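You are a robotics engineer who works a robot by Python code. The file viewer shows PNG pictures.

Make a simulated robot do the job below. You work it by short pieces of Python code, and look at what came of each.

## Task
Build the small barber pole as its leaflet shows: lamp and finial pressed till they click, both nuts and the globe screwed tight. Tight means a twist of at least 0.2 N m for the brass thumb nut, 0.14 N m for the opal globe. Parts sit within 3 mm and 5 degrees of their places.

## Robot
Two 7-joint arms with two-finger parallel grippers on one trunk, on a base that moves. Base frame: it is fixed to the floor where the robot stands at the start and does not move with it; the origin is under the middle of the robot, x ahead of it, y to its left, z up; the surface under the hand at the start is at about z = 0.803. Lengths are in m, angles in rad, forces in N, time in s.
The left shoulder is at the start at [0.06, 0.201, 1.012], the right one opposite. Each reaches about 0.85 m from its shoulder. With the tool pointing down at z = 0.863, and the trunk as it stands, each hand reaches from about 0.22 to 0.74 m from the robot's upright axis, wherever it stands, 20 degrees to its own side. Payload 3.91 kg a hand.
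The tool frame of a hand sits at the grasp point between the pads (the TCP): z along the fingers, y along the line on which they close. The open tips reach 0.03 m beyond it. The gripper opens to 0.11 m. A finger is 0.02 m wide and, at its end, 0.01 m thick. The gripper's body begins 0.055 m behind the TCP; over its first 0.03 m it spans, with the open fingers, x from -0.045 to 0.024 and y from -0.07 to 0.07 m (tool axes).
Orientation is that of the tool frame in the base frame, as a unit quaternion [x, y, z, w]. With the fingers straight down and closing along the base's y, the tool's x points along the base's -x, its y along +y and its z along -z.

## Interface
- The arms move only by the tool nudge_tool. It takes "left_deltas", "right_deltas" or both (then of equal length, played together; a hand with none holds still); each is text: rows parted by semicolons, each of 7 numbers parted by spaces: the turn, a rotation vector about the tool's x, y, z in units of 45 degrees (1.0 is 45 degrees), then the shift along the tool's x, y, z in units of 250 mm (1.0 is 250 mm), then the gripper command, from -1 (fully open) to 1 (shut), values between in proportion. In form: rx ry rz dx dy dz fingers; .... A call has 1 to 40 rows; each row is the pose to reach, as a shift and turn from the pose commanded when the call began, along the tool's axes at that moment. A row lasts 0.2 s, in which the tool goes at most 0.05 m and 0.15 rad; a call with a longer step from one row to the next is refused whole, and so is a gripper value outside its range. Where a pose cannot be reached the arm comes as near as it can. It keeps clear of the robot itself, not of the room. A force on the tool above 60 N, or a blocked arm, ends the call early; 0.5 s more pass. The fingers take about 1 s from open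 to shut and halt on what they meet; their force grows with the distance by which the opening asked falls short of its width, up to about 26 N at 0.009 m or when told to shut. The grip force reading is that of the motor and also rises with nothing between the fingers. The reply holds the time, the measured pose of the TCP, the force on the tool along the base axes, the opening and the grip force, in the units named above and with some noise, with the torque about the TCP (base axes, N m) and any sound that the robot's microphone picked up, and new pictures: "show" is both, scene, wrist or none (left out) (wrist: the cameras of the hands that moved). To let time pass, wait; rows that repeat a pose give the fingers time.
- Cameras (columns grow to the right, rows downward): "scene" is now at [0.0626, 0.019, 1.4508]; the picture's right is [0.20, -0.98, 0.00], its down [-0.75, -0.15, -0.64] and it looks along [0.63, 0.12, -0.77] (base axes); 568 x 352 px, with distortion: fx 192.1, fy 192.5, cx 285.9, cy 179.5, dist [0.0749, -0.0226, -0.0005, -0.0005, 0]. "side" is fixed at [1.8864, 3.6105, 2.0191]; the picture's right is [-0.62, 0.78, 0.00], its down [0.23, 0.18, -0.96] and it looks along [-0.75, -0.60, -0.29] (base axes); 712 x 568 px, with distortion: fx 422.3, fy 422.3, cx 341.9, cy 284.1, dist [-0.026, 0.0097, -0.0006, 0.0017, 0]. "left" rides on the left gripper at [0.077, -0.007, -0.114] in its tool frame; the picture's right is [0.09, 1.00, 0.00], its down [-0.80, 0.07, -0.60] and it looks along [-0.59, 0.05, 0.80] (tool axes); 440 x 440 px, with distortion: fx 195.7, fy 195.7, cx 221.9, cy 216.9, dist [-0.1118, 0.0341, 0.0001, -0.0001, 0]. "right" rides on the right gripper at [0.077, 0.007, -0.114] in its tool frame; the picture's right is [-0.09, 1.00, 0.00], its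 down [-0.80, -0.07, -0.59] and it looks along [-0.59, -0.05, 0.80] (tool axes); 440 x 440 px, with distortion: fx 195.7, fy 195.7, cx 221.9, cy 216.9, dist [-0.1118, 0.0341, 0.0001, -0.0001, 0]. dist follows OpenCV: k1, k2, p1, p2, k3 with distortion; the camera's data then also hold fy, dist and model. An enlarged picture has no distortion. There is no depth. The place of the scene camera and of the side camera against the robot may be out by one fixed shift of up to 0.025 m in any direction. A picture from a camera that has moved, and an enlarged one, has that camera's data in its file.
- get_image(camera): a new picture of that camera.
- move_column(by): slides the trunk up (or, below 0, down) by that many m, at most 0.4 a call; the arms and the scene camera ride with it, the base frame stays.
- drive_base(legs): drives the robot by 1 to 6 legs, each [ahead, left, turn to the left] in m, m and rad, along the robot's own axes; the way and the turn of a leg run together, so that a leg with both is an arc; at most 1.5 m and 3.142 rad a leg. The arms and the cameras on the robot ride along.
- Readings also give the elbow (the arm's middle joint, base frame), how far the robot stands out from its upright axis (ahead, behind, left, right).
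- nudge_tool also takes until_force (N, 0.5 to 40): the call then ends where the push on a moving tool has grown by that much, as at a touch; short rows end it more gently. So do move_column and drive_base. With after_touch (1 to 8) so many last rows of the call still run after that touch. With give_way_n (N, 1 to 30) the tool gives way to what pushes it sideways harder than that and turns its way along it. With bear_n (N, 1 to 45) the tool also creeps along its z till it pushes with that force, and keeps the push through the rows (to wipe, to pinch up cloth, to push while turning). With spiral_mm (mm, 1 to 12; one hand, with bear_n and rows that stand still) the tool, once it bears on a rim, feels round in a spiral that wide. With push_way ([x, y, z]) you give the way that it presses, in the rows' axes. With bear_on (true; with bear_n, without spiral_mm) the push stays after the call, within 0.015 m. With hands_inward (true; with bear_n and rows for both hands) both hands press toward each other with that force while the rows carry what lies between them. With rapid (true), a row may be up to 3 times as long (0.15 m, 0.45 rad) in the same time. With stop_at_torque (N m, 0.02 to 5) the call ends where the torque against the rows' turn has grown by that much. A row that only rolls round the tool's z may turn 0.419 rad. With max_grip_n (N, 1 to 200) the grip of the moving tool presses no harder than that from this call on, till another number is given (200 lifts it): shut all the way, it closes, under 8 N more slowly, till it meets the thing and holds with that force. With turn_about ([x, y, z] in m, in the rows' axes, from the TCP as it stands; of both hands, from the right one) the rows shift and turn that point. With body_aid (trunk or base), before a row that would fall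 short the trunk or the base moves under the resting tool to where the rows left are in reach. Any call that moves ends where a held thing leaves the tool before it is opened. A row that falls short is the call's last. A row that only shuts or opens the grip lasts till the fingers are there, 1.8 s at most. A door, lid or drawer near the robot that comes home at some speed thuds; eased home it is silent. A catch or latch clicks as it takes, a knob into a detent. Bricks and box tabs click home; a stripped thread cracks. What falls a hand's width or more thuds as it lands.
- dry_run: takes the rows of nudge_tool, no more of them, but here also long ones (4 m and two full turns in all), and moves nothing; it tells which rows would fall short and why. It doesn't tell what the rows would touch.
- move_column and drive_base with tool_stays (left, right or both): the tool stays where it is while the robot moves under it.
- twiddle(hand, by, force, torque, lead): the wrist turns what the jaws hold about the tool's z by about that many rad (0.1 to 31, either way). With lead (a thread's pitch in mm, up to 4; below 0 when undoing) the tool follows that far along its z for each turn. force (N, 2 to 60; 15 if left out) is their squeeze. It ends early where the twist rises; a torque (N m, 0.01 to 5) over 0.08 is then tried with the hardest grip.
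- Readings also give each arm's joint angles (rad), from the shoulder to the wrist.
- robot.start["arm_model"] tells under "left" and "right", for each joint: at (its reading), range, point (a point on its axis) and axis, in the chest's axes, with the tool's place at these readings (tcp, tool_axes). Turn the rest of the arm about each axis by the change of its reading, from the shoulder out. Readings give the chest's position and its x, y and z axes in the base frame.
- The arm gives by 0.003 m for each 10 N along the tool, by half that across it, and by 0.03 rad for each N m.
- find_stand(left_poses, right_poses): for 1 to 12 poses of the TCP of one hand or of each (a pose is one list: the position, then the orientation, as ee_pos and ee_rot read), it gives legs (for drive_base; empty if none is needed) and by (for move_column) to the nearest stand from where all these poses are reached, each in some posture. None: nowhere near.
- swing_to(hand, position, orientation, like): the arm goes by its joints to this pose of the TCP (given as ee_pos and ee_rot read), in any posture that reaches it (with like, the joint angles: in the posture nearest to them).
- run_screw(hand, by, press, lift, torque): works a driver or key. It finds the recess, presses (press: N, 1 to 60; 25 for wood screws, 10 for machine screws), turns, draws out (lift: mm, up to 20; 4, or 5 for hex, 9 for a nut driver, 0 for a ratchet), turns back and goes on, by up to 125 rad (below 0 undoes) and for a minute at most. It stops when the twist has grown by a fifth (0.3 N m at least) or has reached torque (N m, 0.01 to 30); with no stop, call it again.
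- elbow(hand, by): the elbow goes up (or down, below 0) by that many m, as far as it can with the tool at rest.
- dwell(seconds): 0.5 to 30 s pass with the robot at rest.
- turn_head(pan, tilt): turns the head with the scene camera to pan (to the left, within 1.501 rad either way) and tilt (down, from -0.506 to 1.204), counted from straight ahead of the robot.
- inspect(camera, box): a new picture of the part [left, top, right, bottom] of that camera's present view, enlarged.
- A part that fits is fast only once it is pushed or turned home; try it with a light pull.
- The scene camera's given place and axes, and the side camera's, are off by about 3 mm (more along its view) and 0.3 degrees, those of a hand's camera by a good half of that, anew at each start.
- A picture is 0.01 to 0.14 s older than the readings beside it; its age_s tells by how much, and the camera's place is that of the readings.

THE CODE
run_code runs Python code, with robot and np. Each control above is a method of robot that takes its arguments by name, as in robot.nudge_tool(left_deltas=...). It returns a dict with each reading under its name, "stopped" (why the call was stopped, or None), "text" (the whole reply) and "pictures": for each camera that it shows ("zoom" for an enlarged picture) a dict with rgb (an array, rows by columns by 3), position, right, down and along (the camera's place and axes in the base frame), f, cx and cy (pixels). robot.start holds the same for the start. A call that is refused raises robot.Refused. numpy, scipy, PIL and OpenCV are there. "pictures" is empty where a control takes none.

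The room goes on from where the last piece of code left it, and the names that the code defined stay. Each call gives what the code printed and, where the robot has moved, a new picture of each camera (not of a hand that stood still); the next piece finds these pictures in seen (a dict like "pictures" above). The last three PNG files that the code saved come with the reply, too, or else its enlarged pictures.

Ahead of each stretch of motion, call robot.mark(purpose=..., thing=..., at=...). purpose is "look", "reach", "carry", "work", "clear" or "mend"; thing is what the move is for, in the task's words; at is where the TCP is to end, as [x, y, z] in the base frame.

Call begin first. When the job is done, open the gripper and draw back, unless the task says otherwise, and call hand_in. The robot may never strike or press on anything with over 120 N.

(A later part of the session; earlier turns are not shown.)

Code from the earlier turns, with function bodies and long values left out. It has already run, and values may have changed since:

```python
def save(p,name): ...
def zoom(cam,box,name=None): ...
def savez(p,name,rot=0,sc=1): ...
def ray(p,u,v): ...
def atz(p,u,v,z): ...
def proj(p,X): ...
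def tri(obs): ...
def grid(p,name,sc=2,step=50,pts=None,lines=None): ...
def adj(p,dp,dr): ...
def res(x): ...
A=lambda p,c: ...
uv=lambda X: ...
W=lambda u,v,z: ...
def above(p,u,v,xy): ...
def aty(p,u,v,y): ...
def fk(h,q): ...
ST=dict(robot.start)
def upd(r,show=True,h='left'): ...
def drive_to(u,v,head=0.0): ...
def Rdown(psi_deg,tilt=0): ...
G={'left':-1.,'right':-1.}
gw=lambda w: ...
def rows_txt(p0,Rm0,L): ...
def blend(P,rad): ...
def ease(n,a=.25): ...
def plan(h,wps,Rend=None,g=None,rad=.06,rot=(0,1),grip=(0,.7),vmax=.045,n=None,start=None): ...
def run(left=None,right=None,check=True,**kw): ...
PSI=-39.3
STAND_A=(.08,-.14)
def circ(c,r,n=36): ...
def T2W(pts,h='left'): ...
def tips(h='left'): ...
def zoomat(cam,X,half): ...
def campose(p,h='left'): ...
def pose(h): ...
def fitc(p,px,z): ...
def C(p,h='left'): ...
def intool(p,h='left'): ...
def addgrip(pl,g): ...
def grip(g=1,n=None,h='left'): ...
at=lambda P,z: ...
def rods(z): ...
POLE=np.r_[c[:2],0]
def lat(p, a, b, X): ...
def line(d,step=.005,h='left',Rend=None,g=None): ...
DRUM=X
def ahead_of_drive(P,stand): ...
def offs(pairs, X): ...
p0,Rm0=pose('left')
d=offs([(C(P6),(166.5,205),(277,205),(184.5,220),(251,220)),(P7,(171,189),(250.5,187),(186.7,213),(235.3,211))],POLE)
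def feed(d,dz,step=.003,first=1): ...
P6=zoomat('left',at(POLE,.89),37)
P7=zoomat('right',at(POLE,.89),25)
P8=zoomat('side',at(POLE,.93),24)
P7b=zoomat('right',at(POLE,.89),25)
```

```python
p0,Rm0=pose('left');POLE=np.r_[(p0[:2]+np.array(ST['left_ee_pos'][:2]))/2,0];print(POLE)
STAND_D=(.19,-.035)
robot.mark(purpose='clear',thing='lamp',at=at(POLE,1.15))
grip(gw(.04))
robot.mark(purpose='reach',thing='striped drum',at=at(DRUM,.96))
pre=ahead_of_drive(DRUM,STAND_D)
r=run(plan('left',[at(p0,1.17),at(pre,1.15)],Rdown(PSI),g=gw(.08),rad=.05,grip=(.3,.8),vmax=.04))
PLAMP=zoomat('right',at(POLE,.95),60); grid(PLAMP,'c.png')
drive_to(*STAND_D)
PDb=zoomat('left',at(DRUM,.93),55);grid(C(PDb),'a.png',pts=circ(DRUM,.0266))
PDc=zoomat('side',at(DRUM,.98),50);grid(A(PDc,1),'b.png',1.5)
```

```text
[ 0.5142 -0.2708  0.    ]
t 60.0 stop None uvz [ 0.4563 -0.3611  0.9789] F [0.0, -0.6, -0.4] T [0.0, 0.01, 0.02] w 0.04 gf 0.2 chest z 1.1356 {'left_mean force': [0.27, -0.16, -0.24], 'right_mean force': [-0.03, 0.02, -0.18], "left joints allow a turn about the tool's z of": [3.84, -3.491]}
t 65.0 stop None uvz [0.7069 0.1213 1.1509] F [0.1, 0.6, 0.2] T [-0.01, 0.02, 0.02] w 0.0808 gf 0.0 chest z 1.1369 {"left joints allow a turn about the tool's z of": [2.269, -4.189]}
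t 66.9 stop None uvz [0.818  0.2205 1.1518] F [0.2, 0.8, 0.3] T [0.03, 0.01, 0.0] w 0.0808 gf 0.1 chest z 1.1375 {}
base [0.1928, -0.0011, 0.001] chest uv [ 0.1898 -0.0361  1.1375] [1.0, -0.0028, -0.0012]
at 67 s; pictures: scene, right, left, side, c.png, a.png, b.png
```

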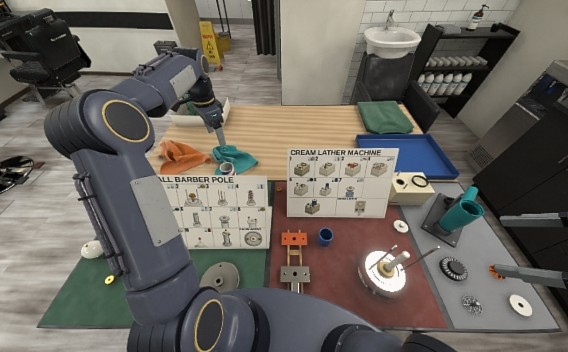

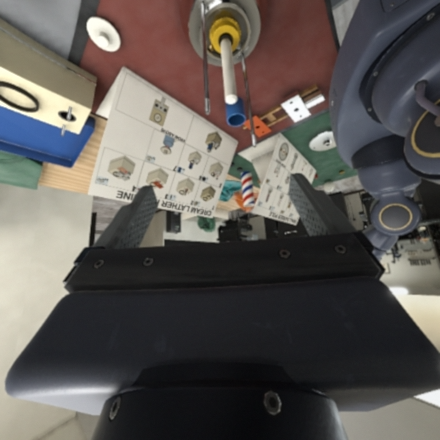

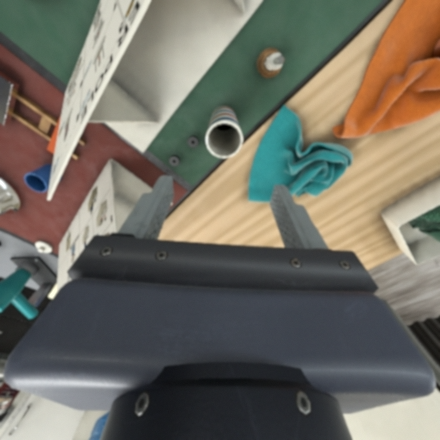

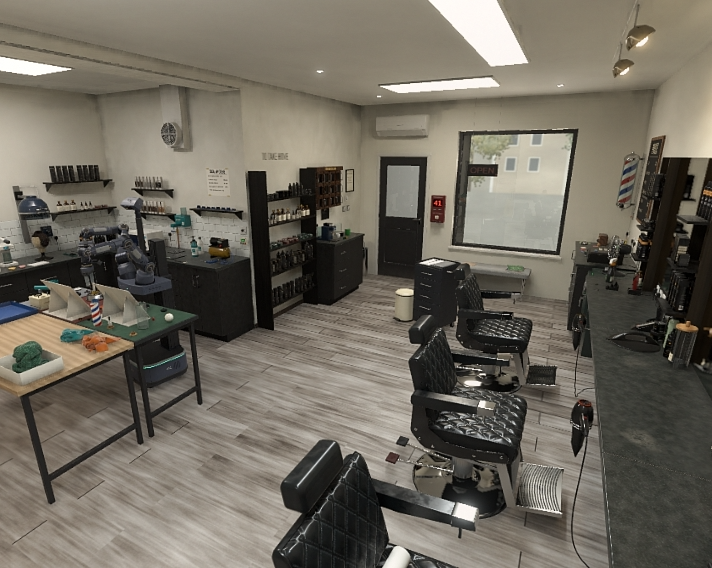

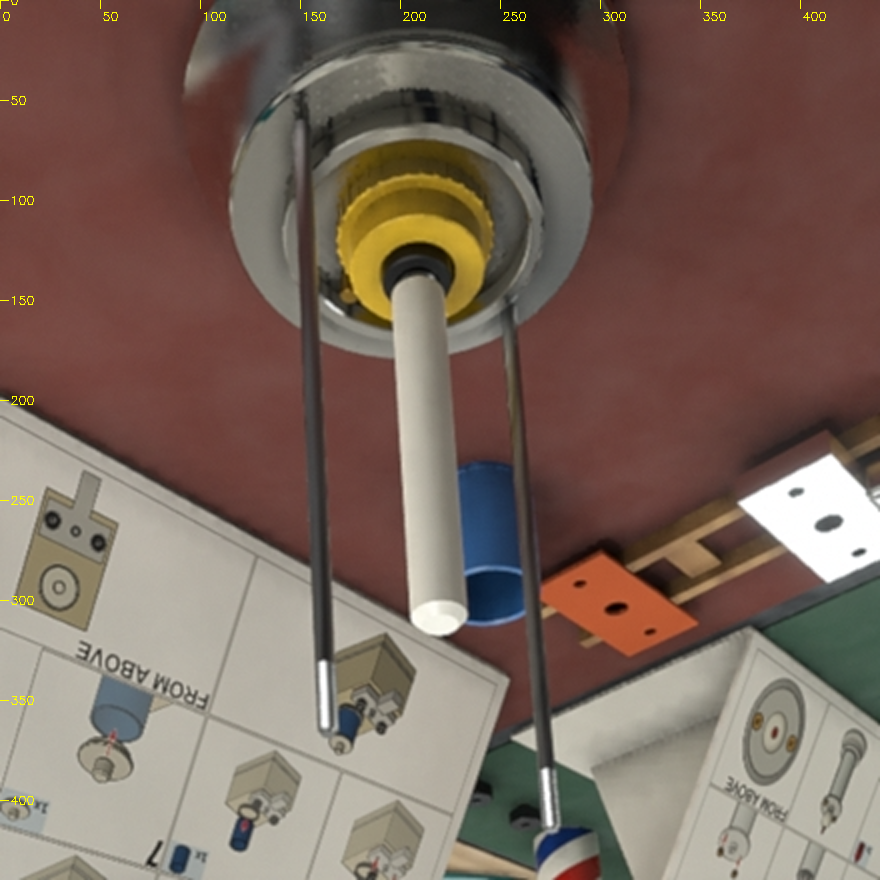

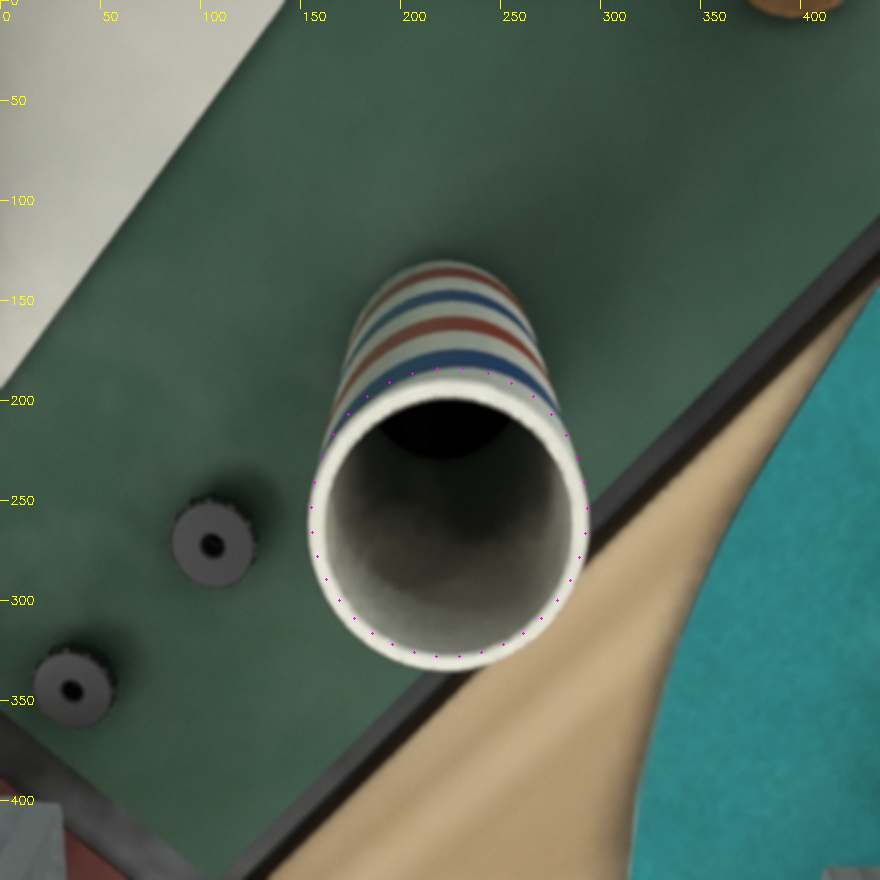

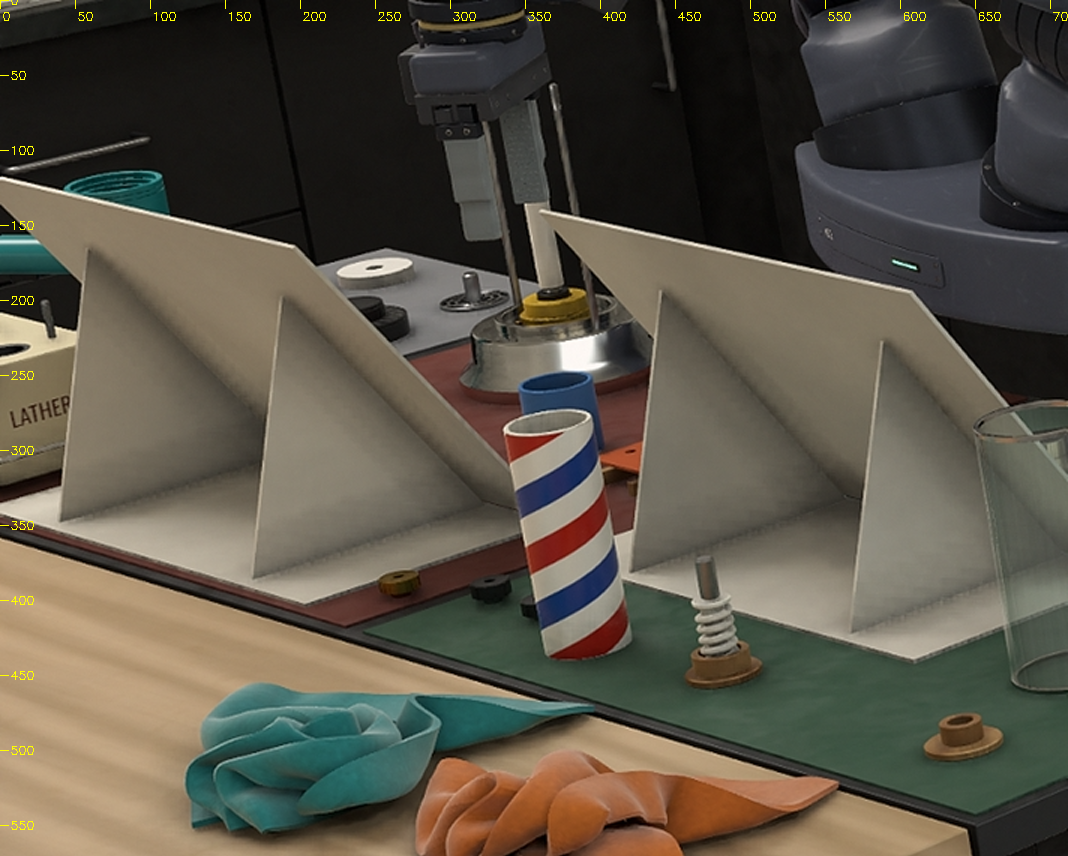

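```python
c=fitc(C(PDb),[(153.5,262),(224,189.5),(294.5,262),(224,335)],.974);ci=fitc(C(PDb),[(162.5,262),(224,198.5),(286,262),(224,326.5)],.974);print(c,ci,DRUM)
print(fitc(C(PDb),[(222,130),(190,143),(254,143),(177,163),(266,163)],.806))
DRUM=np.r_[c[:2],.974]
r=run(plan('left',[at(DRUM,1.06),at(DRUM,.955)],Rdown(PSI),g=gw(.076),vmax=.035))
p0,Rm0=pose('left');print(p0,ST['left_elbow'])
P4=zoom('left',[130,100,320,290]); grid(intool(P4),'a.png',2.2,pts=np.r_[circ([0,0,p0[2]-.974],.027),circ([0,0,p0[2]-.806],.027)])
P5=zoomat('side',at(DRUM,1.0),50); grid(A(P5,1),'b.png',1.5,pts=tips())
```

```text
[0.7606 0.3706 0.0271] [0.7604 0.3708 0.0238] [0.7588 0.3719 0.9729]
[0.7605 0.3713 0.0276]
t 68.9 stop None uvz [0.8165 0.2252 0.9527] F [-0.4, 0.0, -0.5] T [0.01, -0.03, -0.02] w 0.078 gf 0.1 chest z 1.1375 {"left joints allow a turn about the tool's z of": [2.443, -4.538]}
[0.7607 0.372  0.9534] [0.4978, 0.3454, 1.3249]
at 69 s; pictures: scene, left, side, a.png, b.png
```

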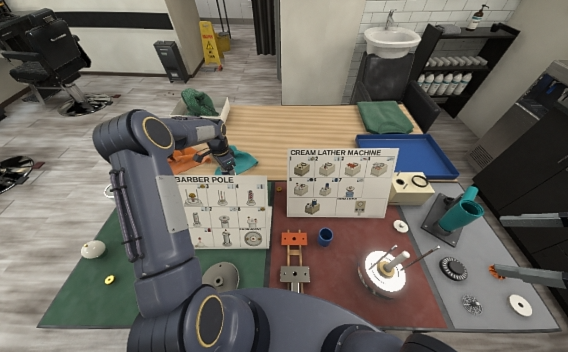

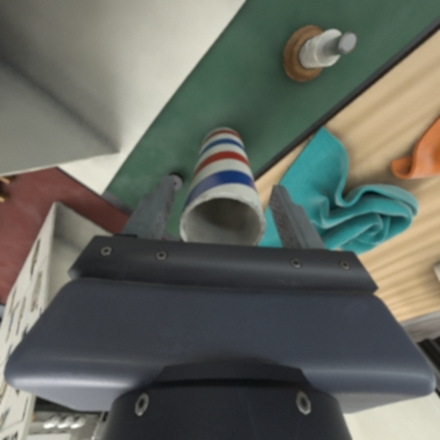

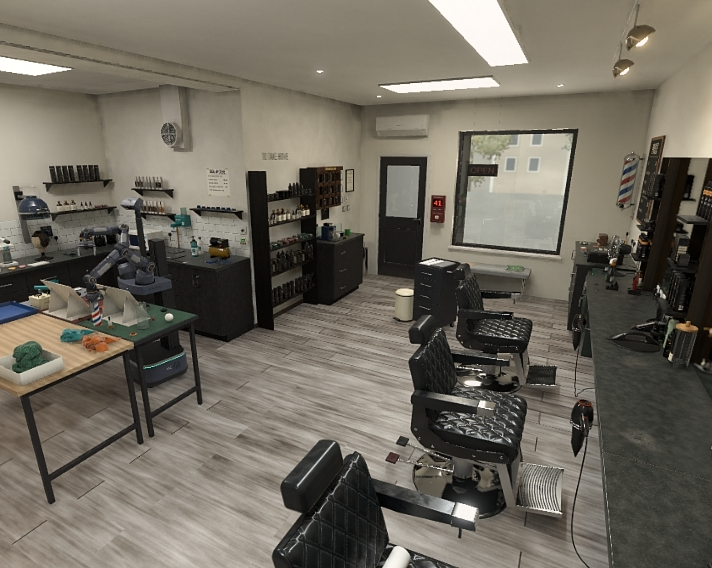

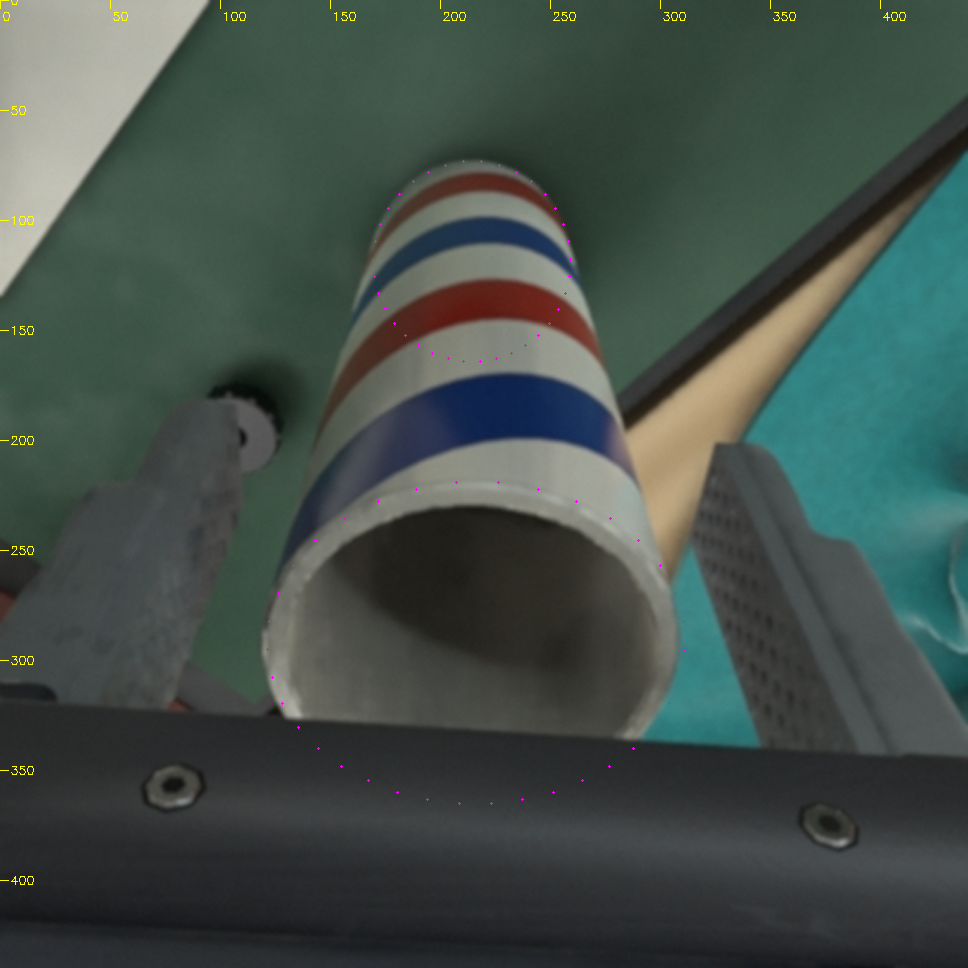

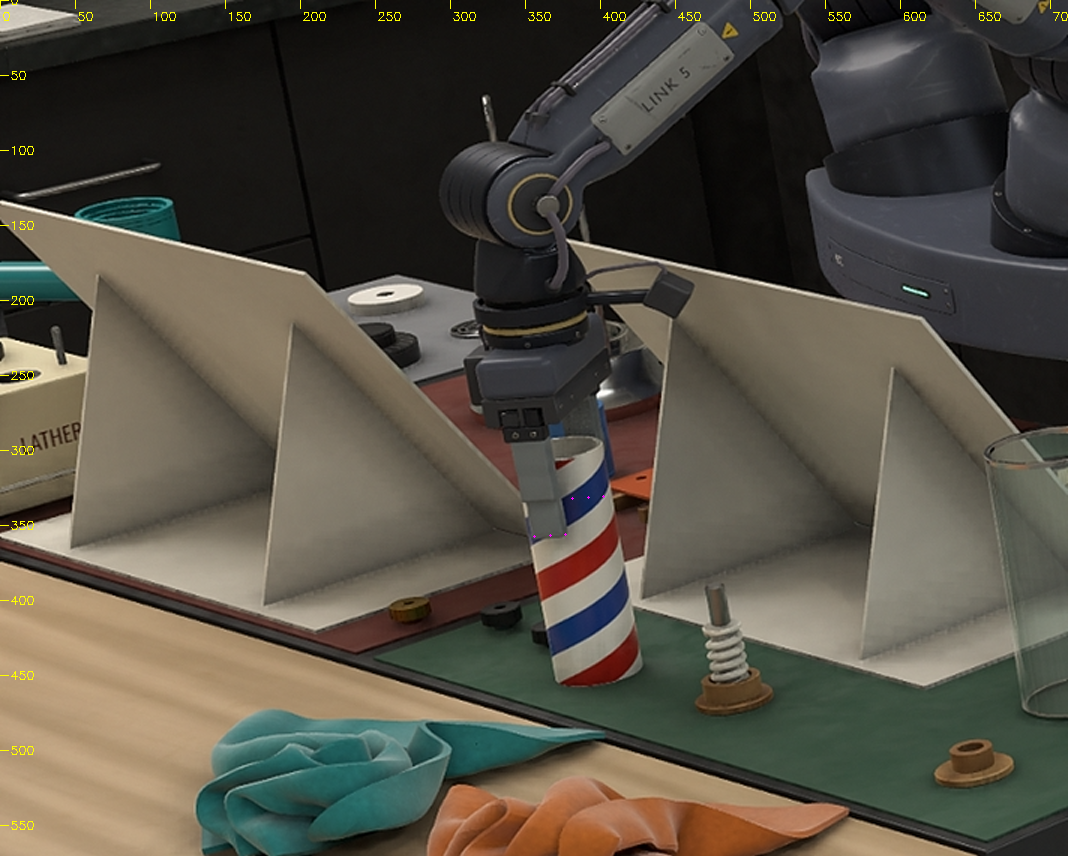

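```python
grip(1,16)
assert .048<ST['left_gripper_width']<.058
robot.mark(purpose='carry',thing='striped drum',at=at(POLE,1.011))
p0,Rm0=pose('left');pre=ahead_of_drive(POLE,STAND_A)
r=run(plan('left',[W(.808,.22,1.25),at(pre,1.24)],Rdown(PSI),rad=.075))
drive_to(*STAND_A)
P4=zoom('left',[130,70,320,260]); grid(intool(P4),'a.png',2.2,pts=np.r_[circ([0,0,-.0206],.027),circ([0,0,.1474],.027)])
P8=zoomat('side',at(POLE,1.07),44); grid(A(P8,1),'c.png',1.5)
```

```text
t 70.3 stop None uvz [0.8168 0.2252 0.9529] F [-0.1, 0.4, -0.8] T [-0.03, 0.01, 0.0] w 0.0534 gf 14.5 chest z 1.1375 {'left_mean force': [0.0, 0.08, -0.11], 'right_mean force': [-0.1, 0.12, 0.16], "left joints allow a turn about the tool's z of": [2.443, -4.538]}
t 76.1 stop None uvz [ 0.5646 -0.2556  1.2438] F [-0.3, -0.7, -1.6] T [0.03, 0.03, 0.01] w 0.0534 gf 14.1 chest z 1.1361 {"left joints allow a turn about the tool's z of": [3.491, -2.967]}
t 77.8 stop None uvz [ 0.4565 -0.3595  1.2435] F [-0.7, -0.1, -1.7] T [0.0, 0.01, -0.01] w 0.0534 gf 13.8 chest z 1.1363 {}
base [0.104, -0.1221, 0.0] chest uv [ 0.0809 -0.1409  1.1363] [1.0, -0.0021, -0.0009]
at 78 s; pictures: scene, right, left, side, a.png, c.png
```

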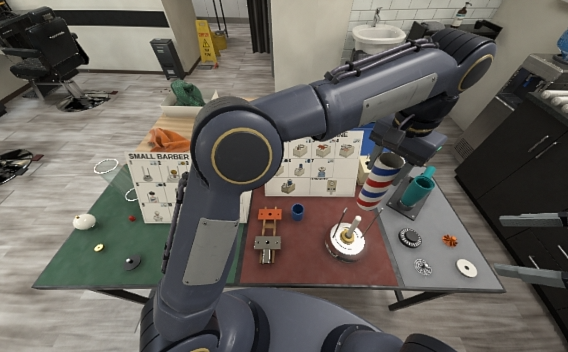

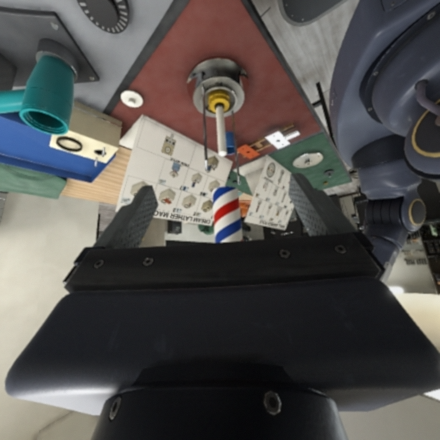

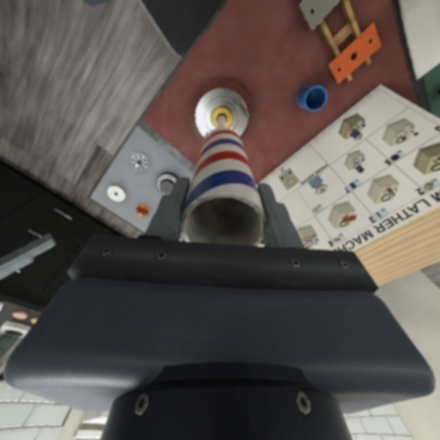

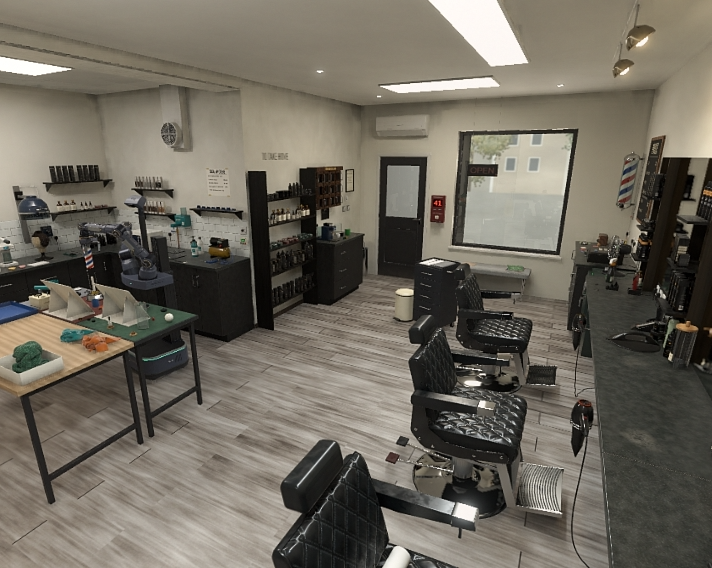

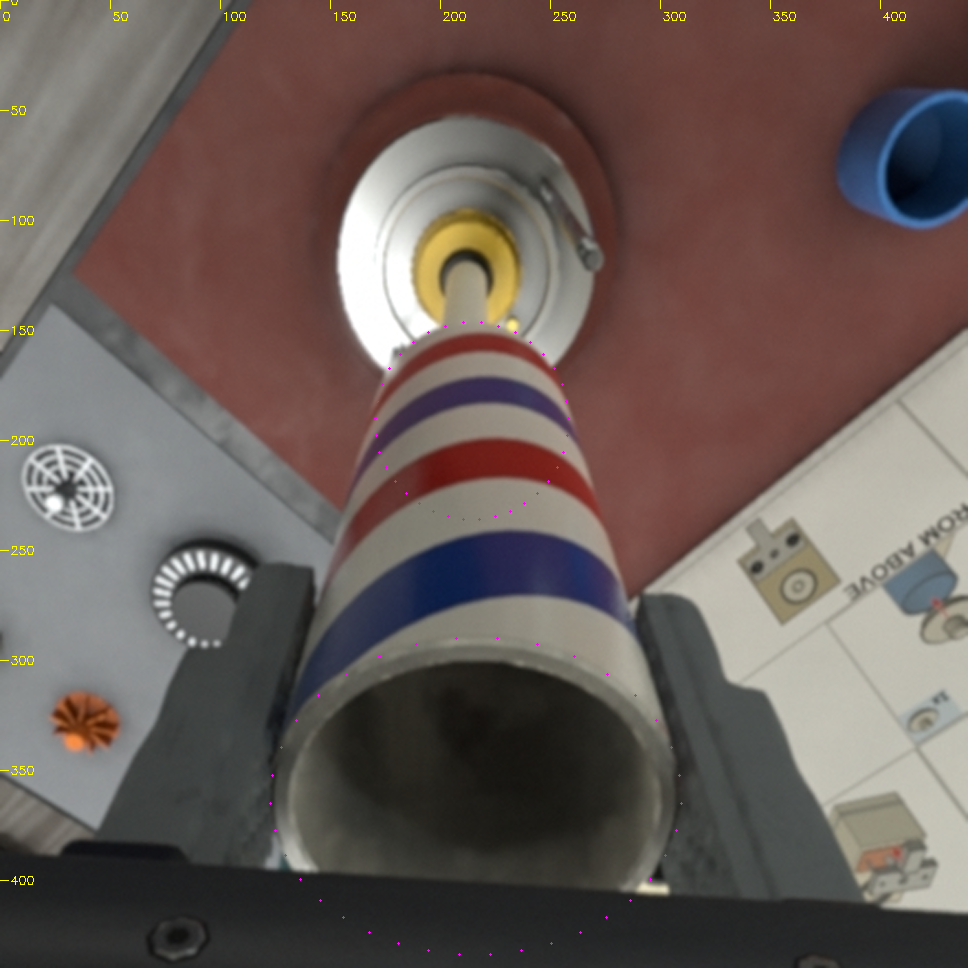

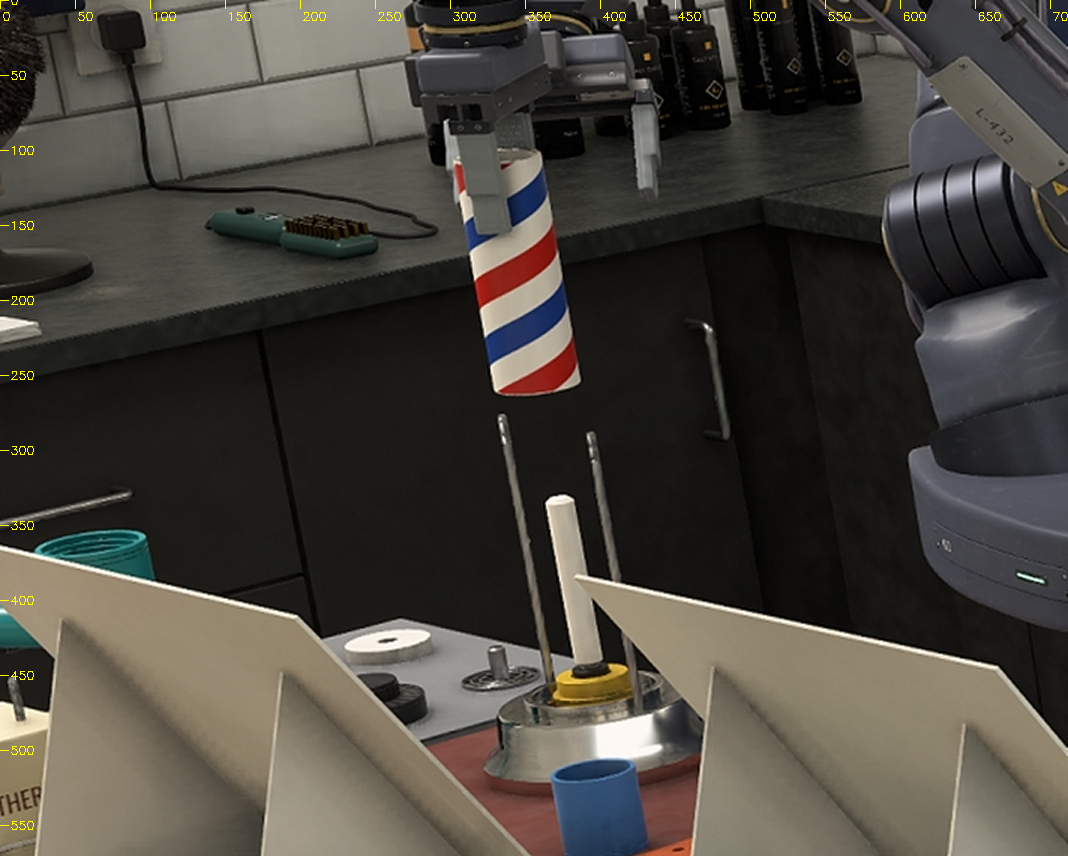

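```python
r=run(plan('left',[at(POLE,1.17),at(POLE,1.032)],Rdown(PSI),vmax=.03))
print(pose('left'))
P6=zoomat('left',at(POLE,.875),37); grid(C(P6),'a.png')
P7=zoomat('right',at(POLE,.88),28); grid(P7,'b.png')
```

```text
t 80.8 stop None uvz [ 0.4546 -0.3618  1.0313] F [-0.1, -0.1, -0.7] T [0.02, -0.01, 0.02] w 0.0534 gf 14.5 chest z 1.1363 {"left joints allow a turn about the tool's z of": [3.665, -3.491]}
(array([ 0.5137, -0.2721,  1.0315]), array([[-0.7744,  0.6327,  0.0007],
       [ 0.6327,  0.7744, -0.0019],
       [-0.0017, -0.0011, -1.    ]]))
at 81 s; pictures: scene, left, side, a.png, b.png
```

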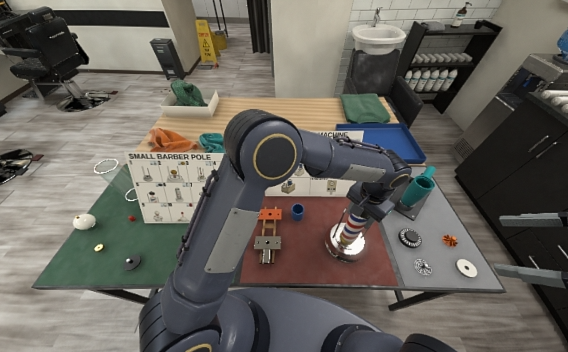

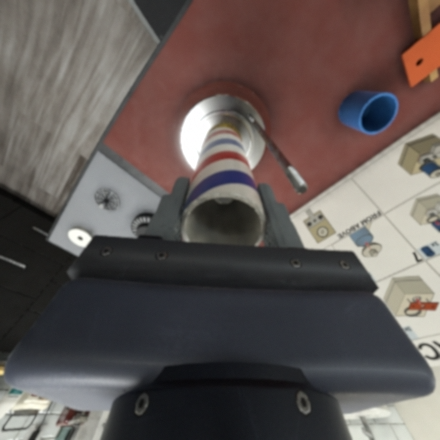

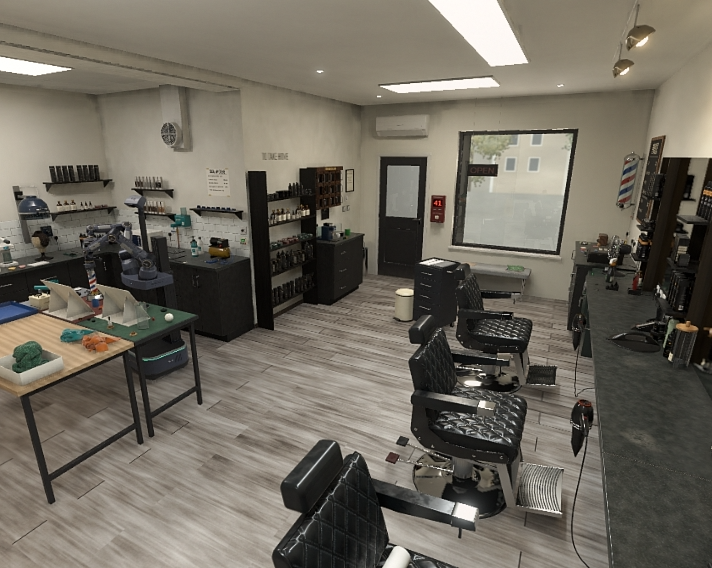

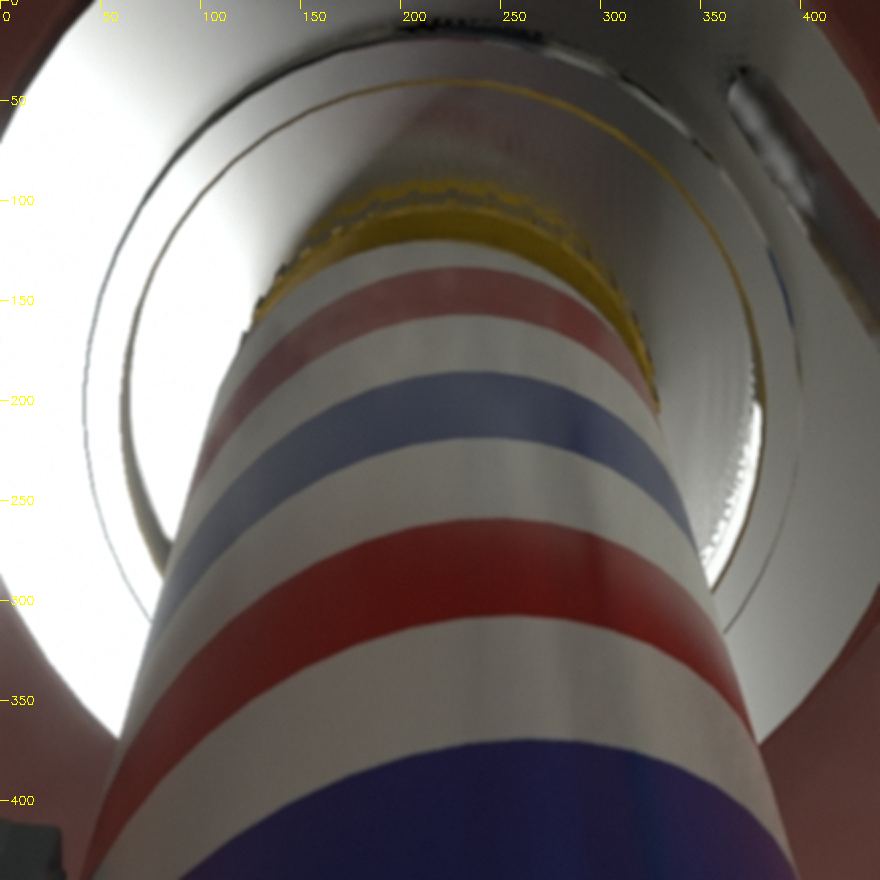

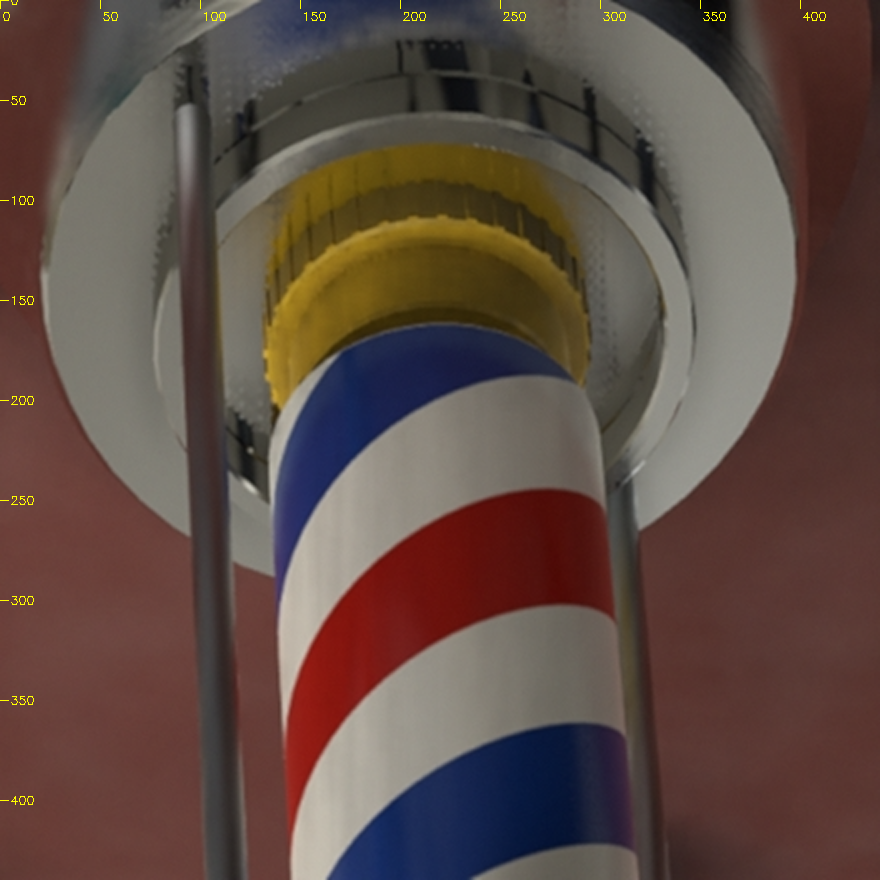

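```python
from scipy.ndimage import map_coordinates, gaussian_filter
def edge(p,u,v,w=4,dirn=(1,0)):
    im=gaussian_filter(np.asarray(p['rgb']).astype(float),(.7,.7,0));t=np.arange(-w,w+.01,.1)
    s=lambda tt:np.stack([map_coordinates(im[...,k],[v+tt*dirn[1],u+tt*dirn[0]],order=3) for k in range(3)],1)
    g=np.linalg.norm(s(t+.5)-s(t-.5),axis=1);i=g.argmax();return (u+t[i]*dirn[0],v+t[i]*dirn[1])
e1,e2=edge(P6,93,248),edge(P6,340,248);print(e1,e2)
e3,e4=edge(P7,136,260),edge(P7,302,228,2);print(e3,e4)
d=offs([(C(P6),(42,200),(401,200),e1,e2),(P7,(131.5,180),(295.5,176),e3,e4)],POLE);print(d)
q=intool(P6);print(fitc(q,[(42,200),(401,200),(222,19),(76,311),(362,317),(72,100),(368,100)],.170),fitc(q,[(220,119.5),(150,142),(290,143),(120,175)],.1474))
```

```text
(np.float64(92.9), np.float64(248.0)) (np.float64(340.1), np.float64(248.0))
(np.float64(136.6), np.float64(260.0)) (np.float64(300.6), np.float64(228.0))
  target (np.float64(-0.00091), np.float64(0.04023)) held (np.float64(-0.00185), np.float64(0.02686)) n [0.5394 0.8421]
  target (np.float64(-0.00095), np.float64(0.02722)) held (np.float64(-0.00066), np.float64(0.02717)) n [-0.8791  0.4767]
[0.0007 0.0007 0.    ]
[-0.0007  0.001   0.0446] [-0.0002  0.0004  0.0275]
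at 81 s; pictures: none, as the robot has not moved
```

```python
r=run(feed(d*.8,.027,.002),until_force=4)
print(pose('left')[0])
P7=zoomat('right',at(POLE,.88),28); grid(P7,'b.png')
P8=zoomat('side',at(POLE,.95),28); grid(A(P8,1),'c.png',1.5)
```

```text
t 84.1 stop stopped in row 14 (left hand): the force on the tool changed by as much as was asked; the commanded pose now lies on the row's line, as far along as the tool got uvz [ 0.455  -0.3608  1.0118] F [0.2, 0.3, -0.8] T [0.02, 0.0, 0.02] w 0.0534 gf 14.5 chest z 1.1363 {"left joints allow a turn about the tool's z of": [3.665, -3.491], 'stopped in row 14 (left hand)': "the force on the tool changed by as much as was asked; the commanded pose now lies on the row's line, as far along as the tool got"}
[ 0.5139 -0.2704  1.0132]
at 84 s; pictures: scene, left, side, b.png, c.png
```

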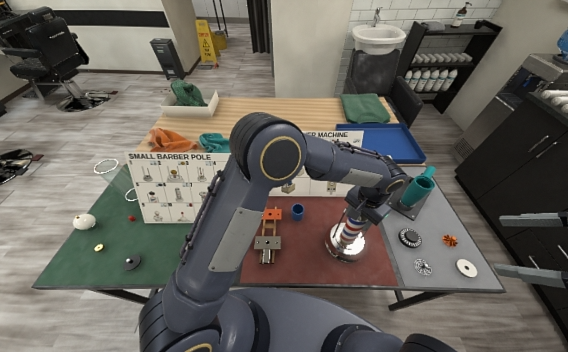

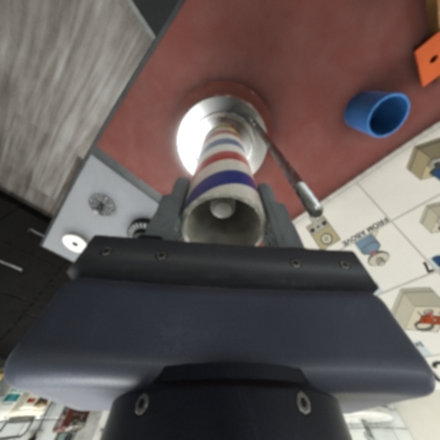

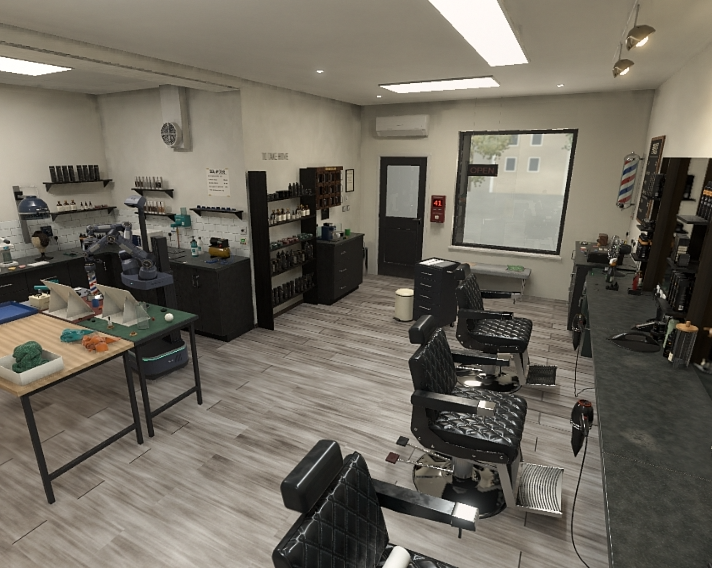

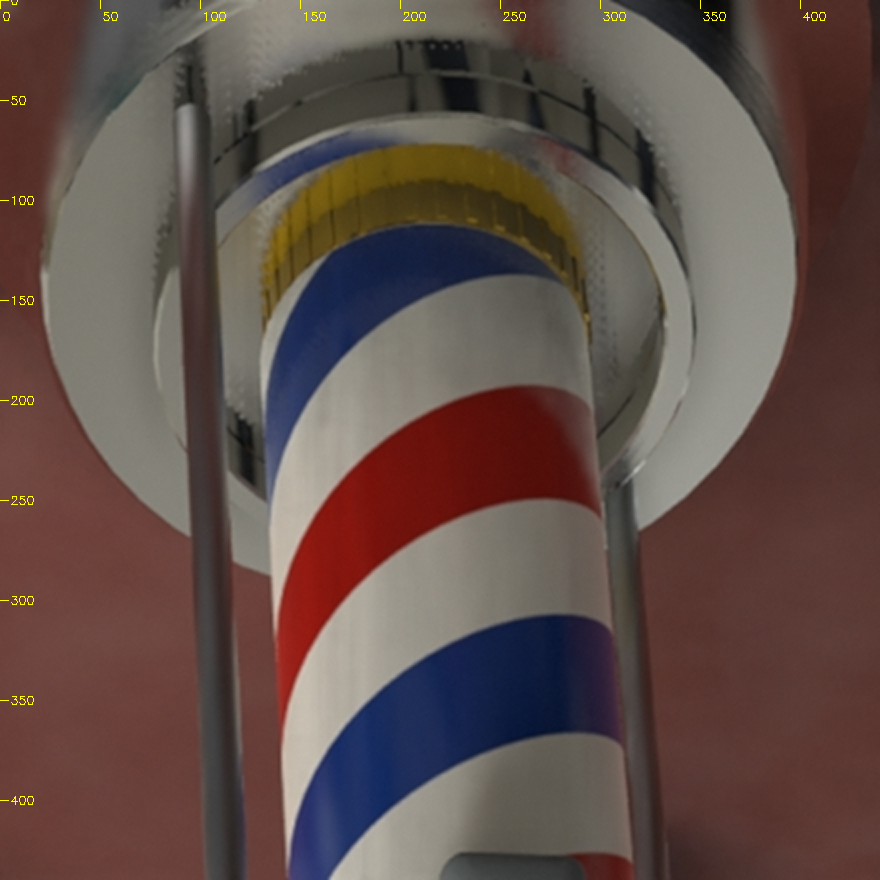

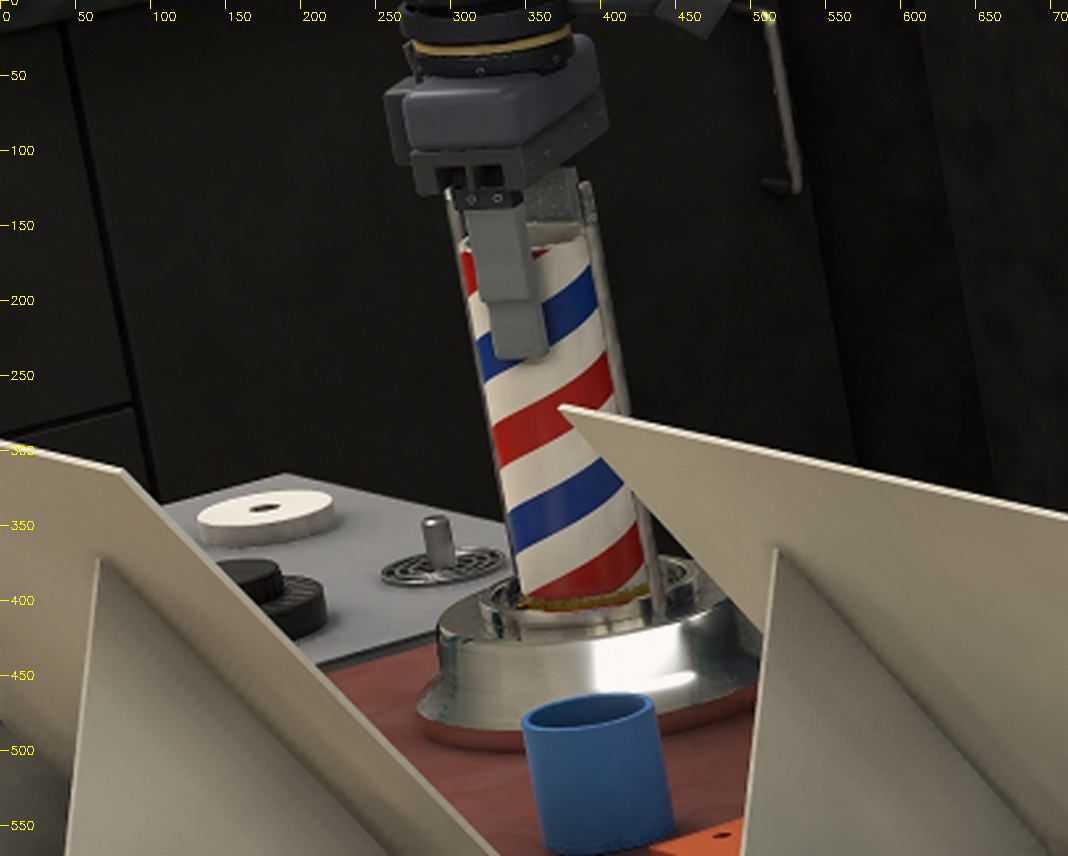

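```python
CAP=np.array([.2948,.4882,.837])
robot.mark(purpose='clear',thing='striped drum',at=at(POLE,1.14))
grip(gw(.072))
robot.mark(purpose='reach',thing='black drum cap',at=at(CAP,.85))
p0,Rm0=pose('left')
r=run(plan('left',[at(p0,1.16),W(.42,-.05,1.14),at(CAP,1.0),at(CAP,.885)],Rdown(PSI),g=gw(.035),rad=[.05,.15,.1],grip=(.25,.7)))
p0,Rm0=pose('left');print(p0)
P4=zoom('left',[170,120,280,230]); grid(intool(P4),'a.png',2,pts=np.r_[circ([0,0,p0[2]-.837],.006,12),circ([0,0,p0[2]-.817],.027)])
P7=zoomat('right',at(POLE,.96),62); grid(P7,'b.png')
P5=zoomat('side',at(CAP,.85),20); grid(A(P5,1),'c.png',1.5,pts=tips())
```

```text
t 84.8 stop None uvz [ 0.4547 -0.3604  1.0122] F [0.5, -0.5, -0.6] T [0.02, 0.03, 0.0] w 0.0724 gf 0.1 chest z 1.1363 {'left_mean force': [0.14, -0.06, -0.36], 'right_mean force': [0.29, 0.01, -0.06], "left joints allow a turn about the tool's z of": [3.665, -3.491]}
t 92.0 stop None uvz [0.381  0.4243 0.8823] F [-0.2, -0.2, 0.5] T [0.02, 0.02, 0.02] w 0.0354 gf 0.1 chest z 1.1361 {"left joints allow a turn about the tool's z of": [1.745, -5.76]}
[0.2949 0.487  0.883 ]
at 92 s; pictures: scene, left, side, a.png, b.png, c.png
```

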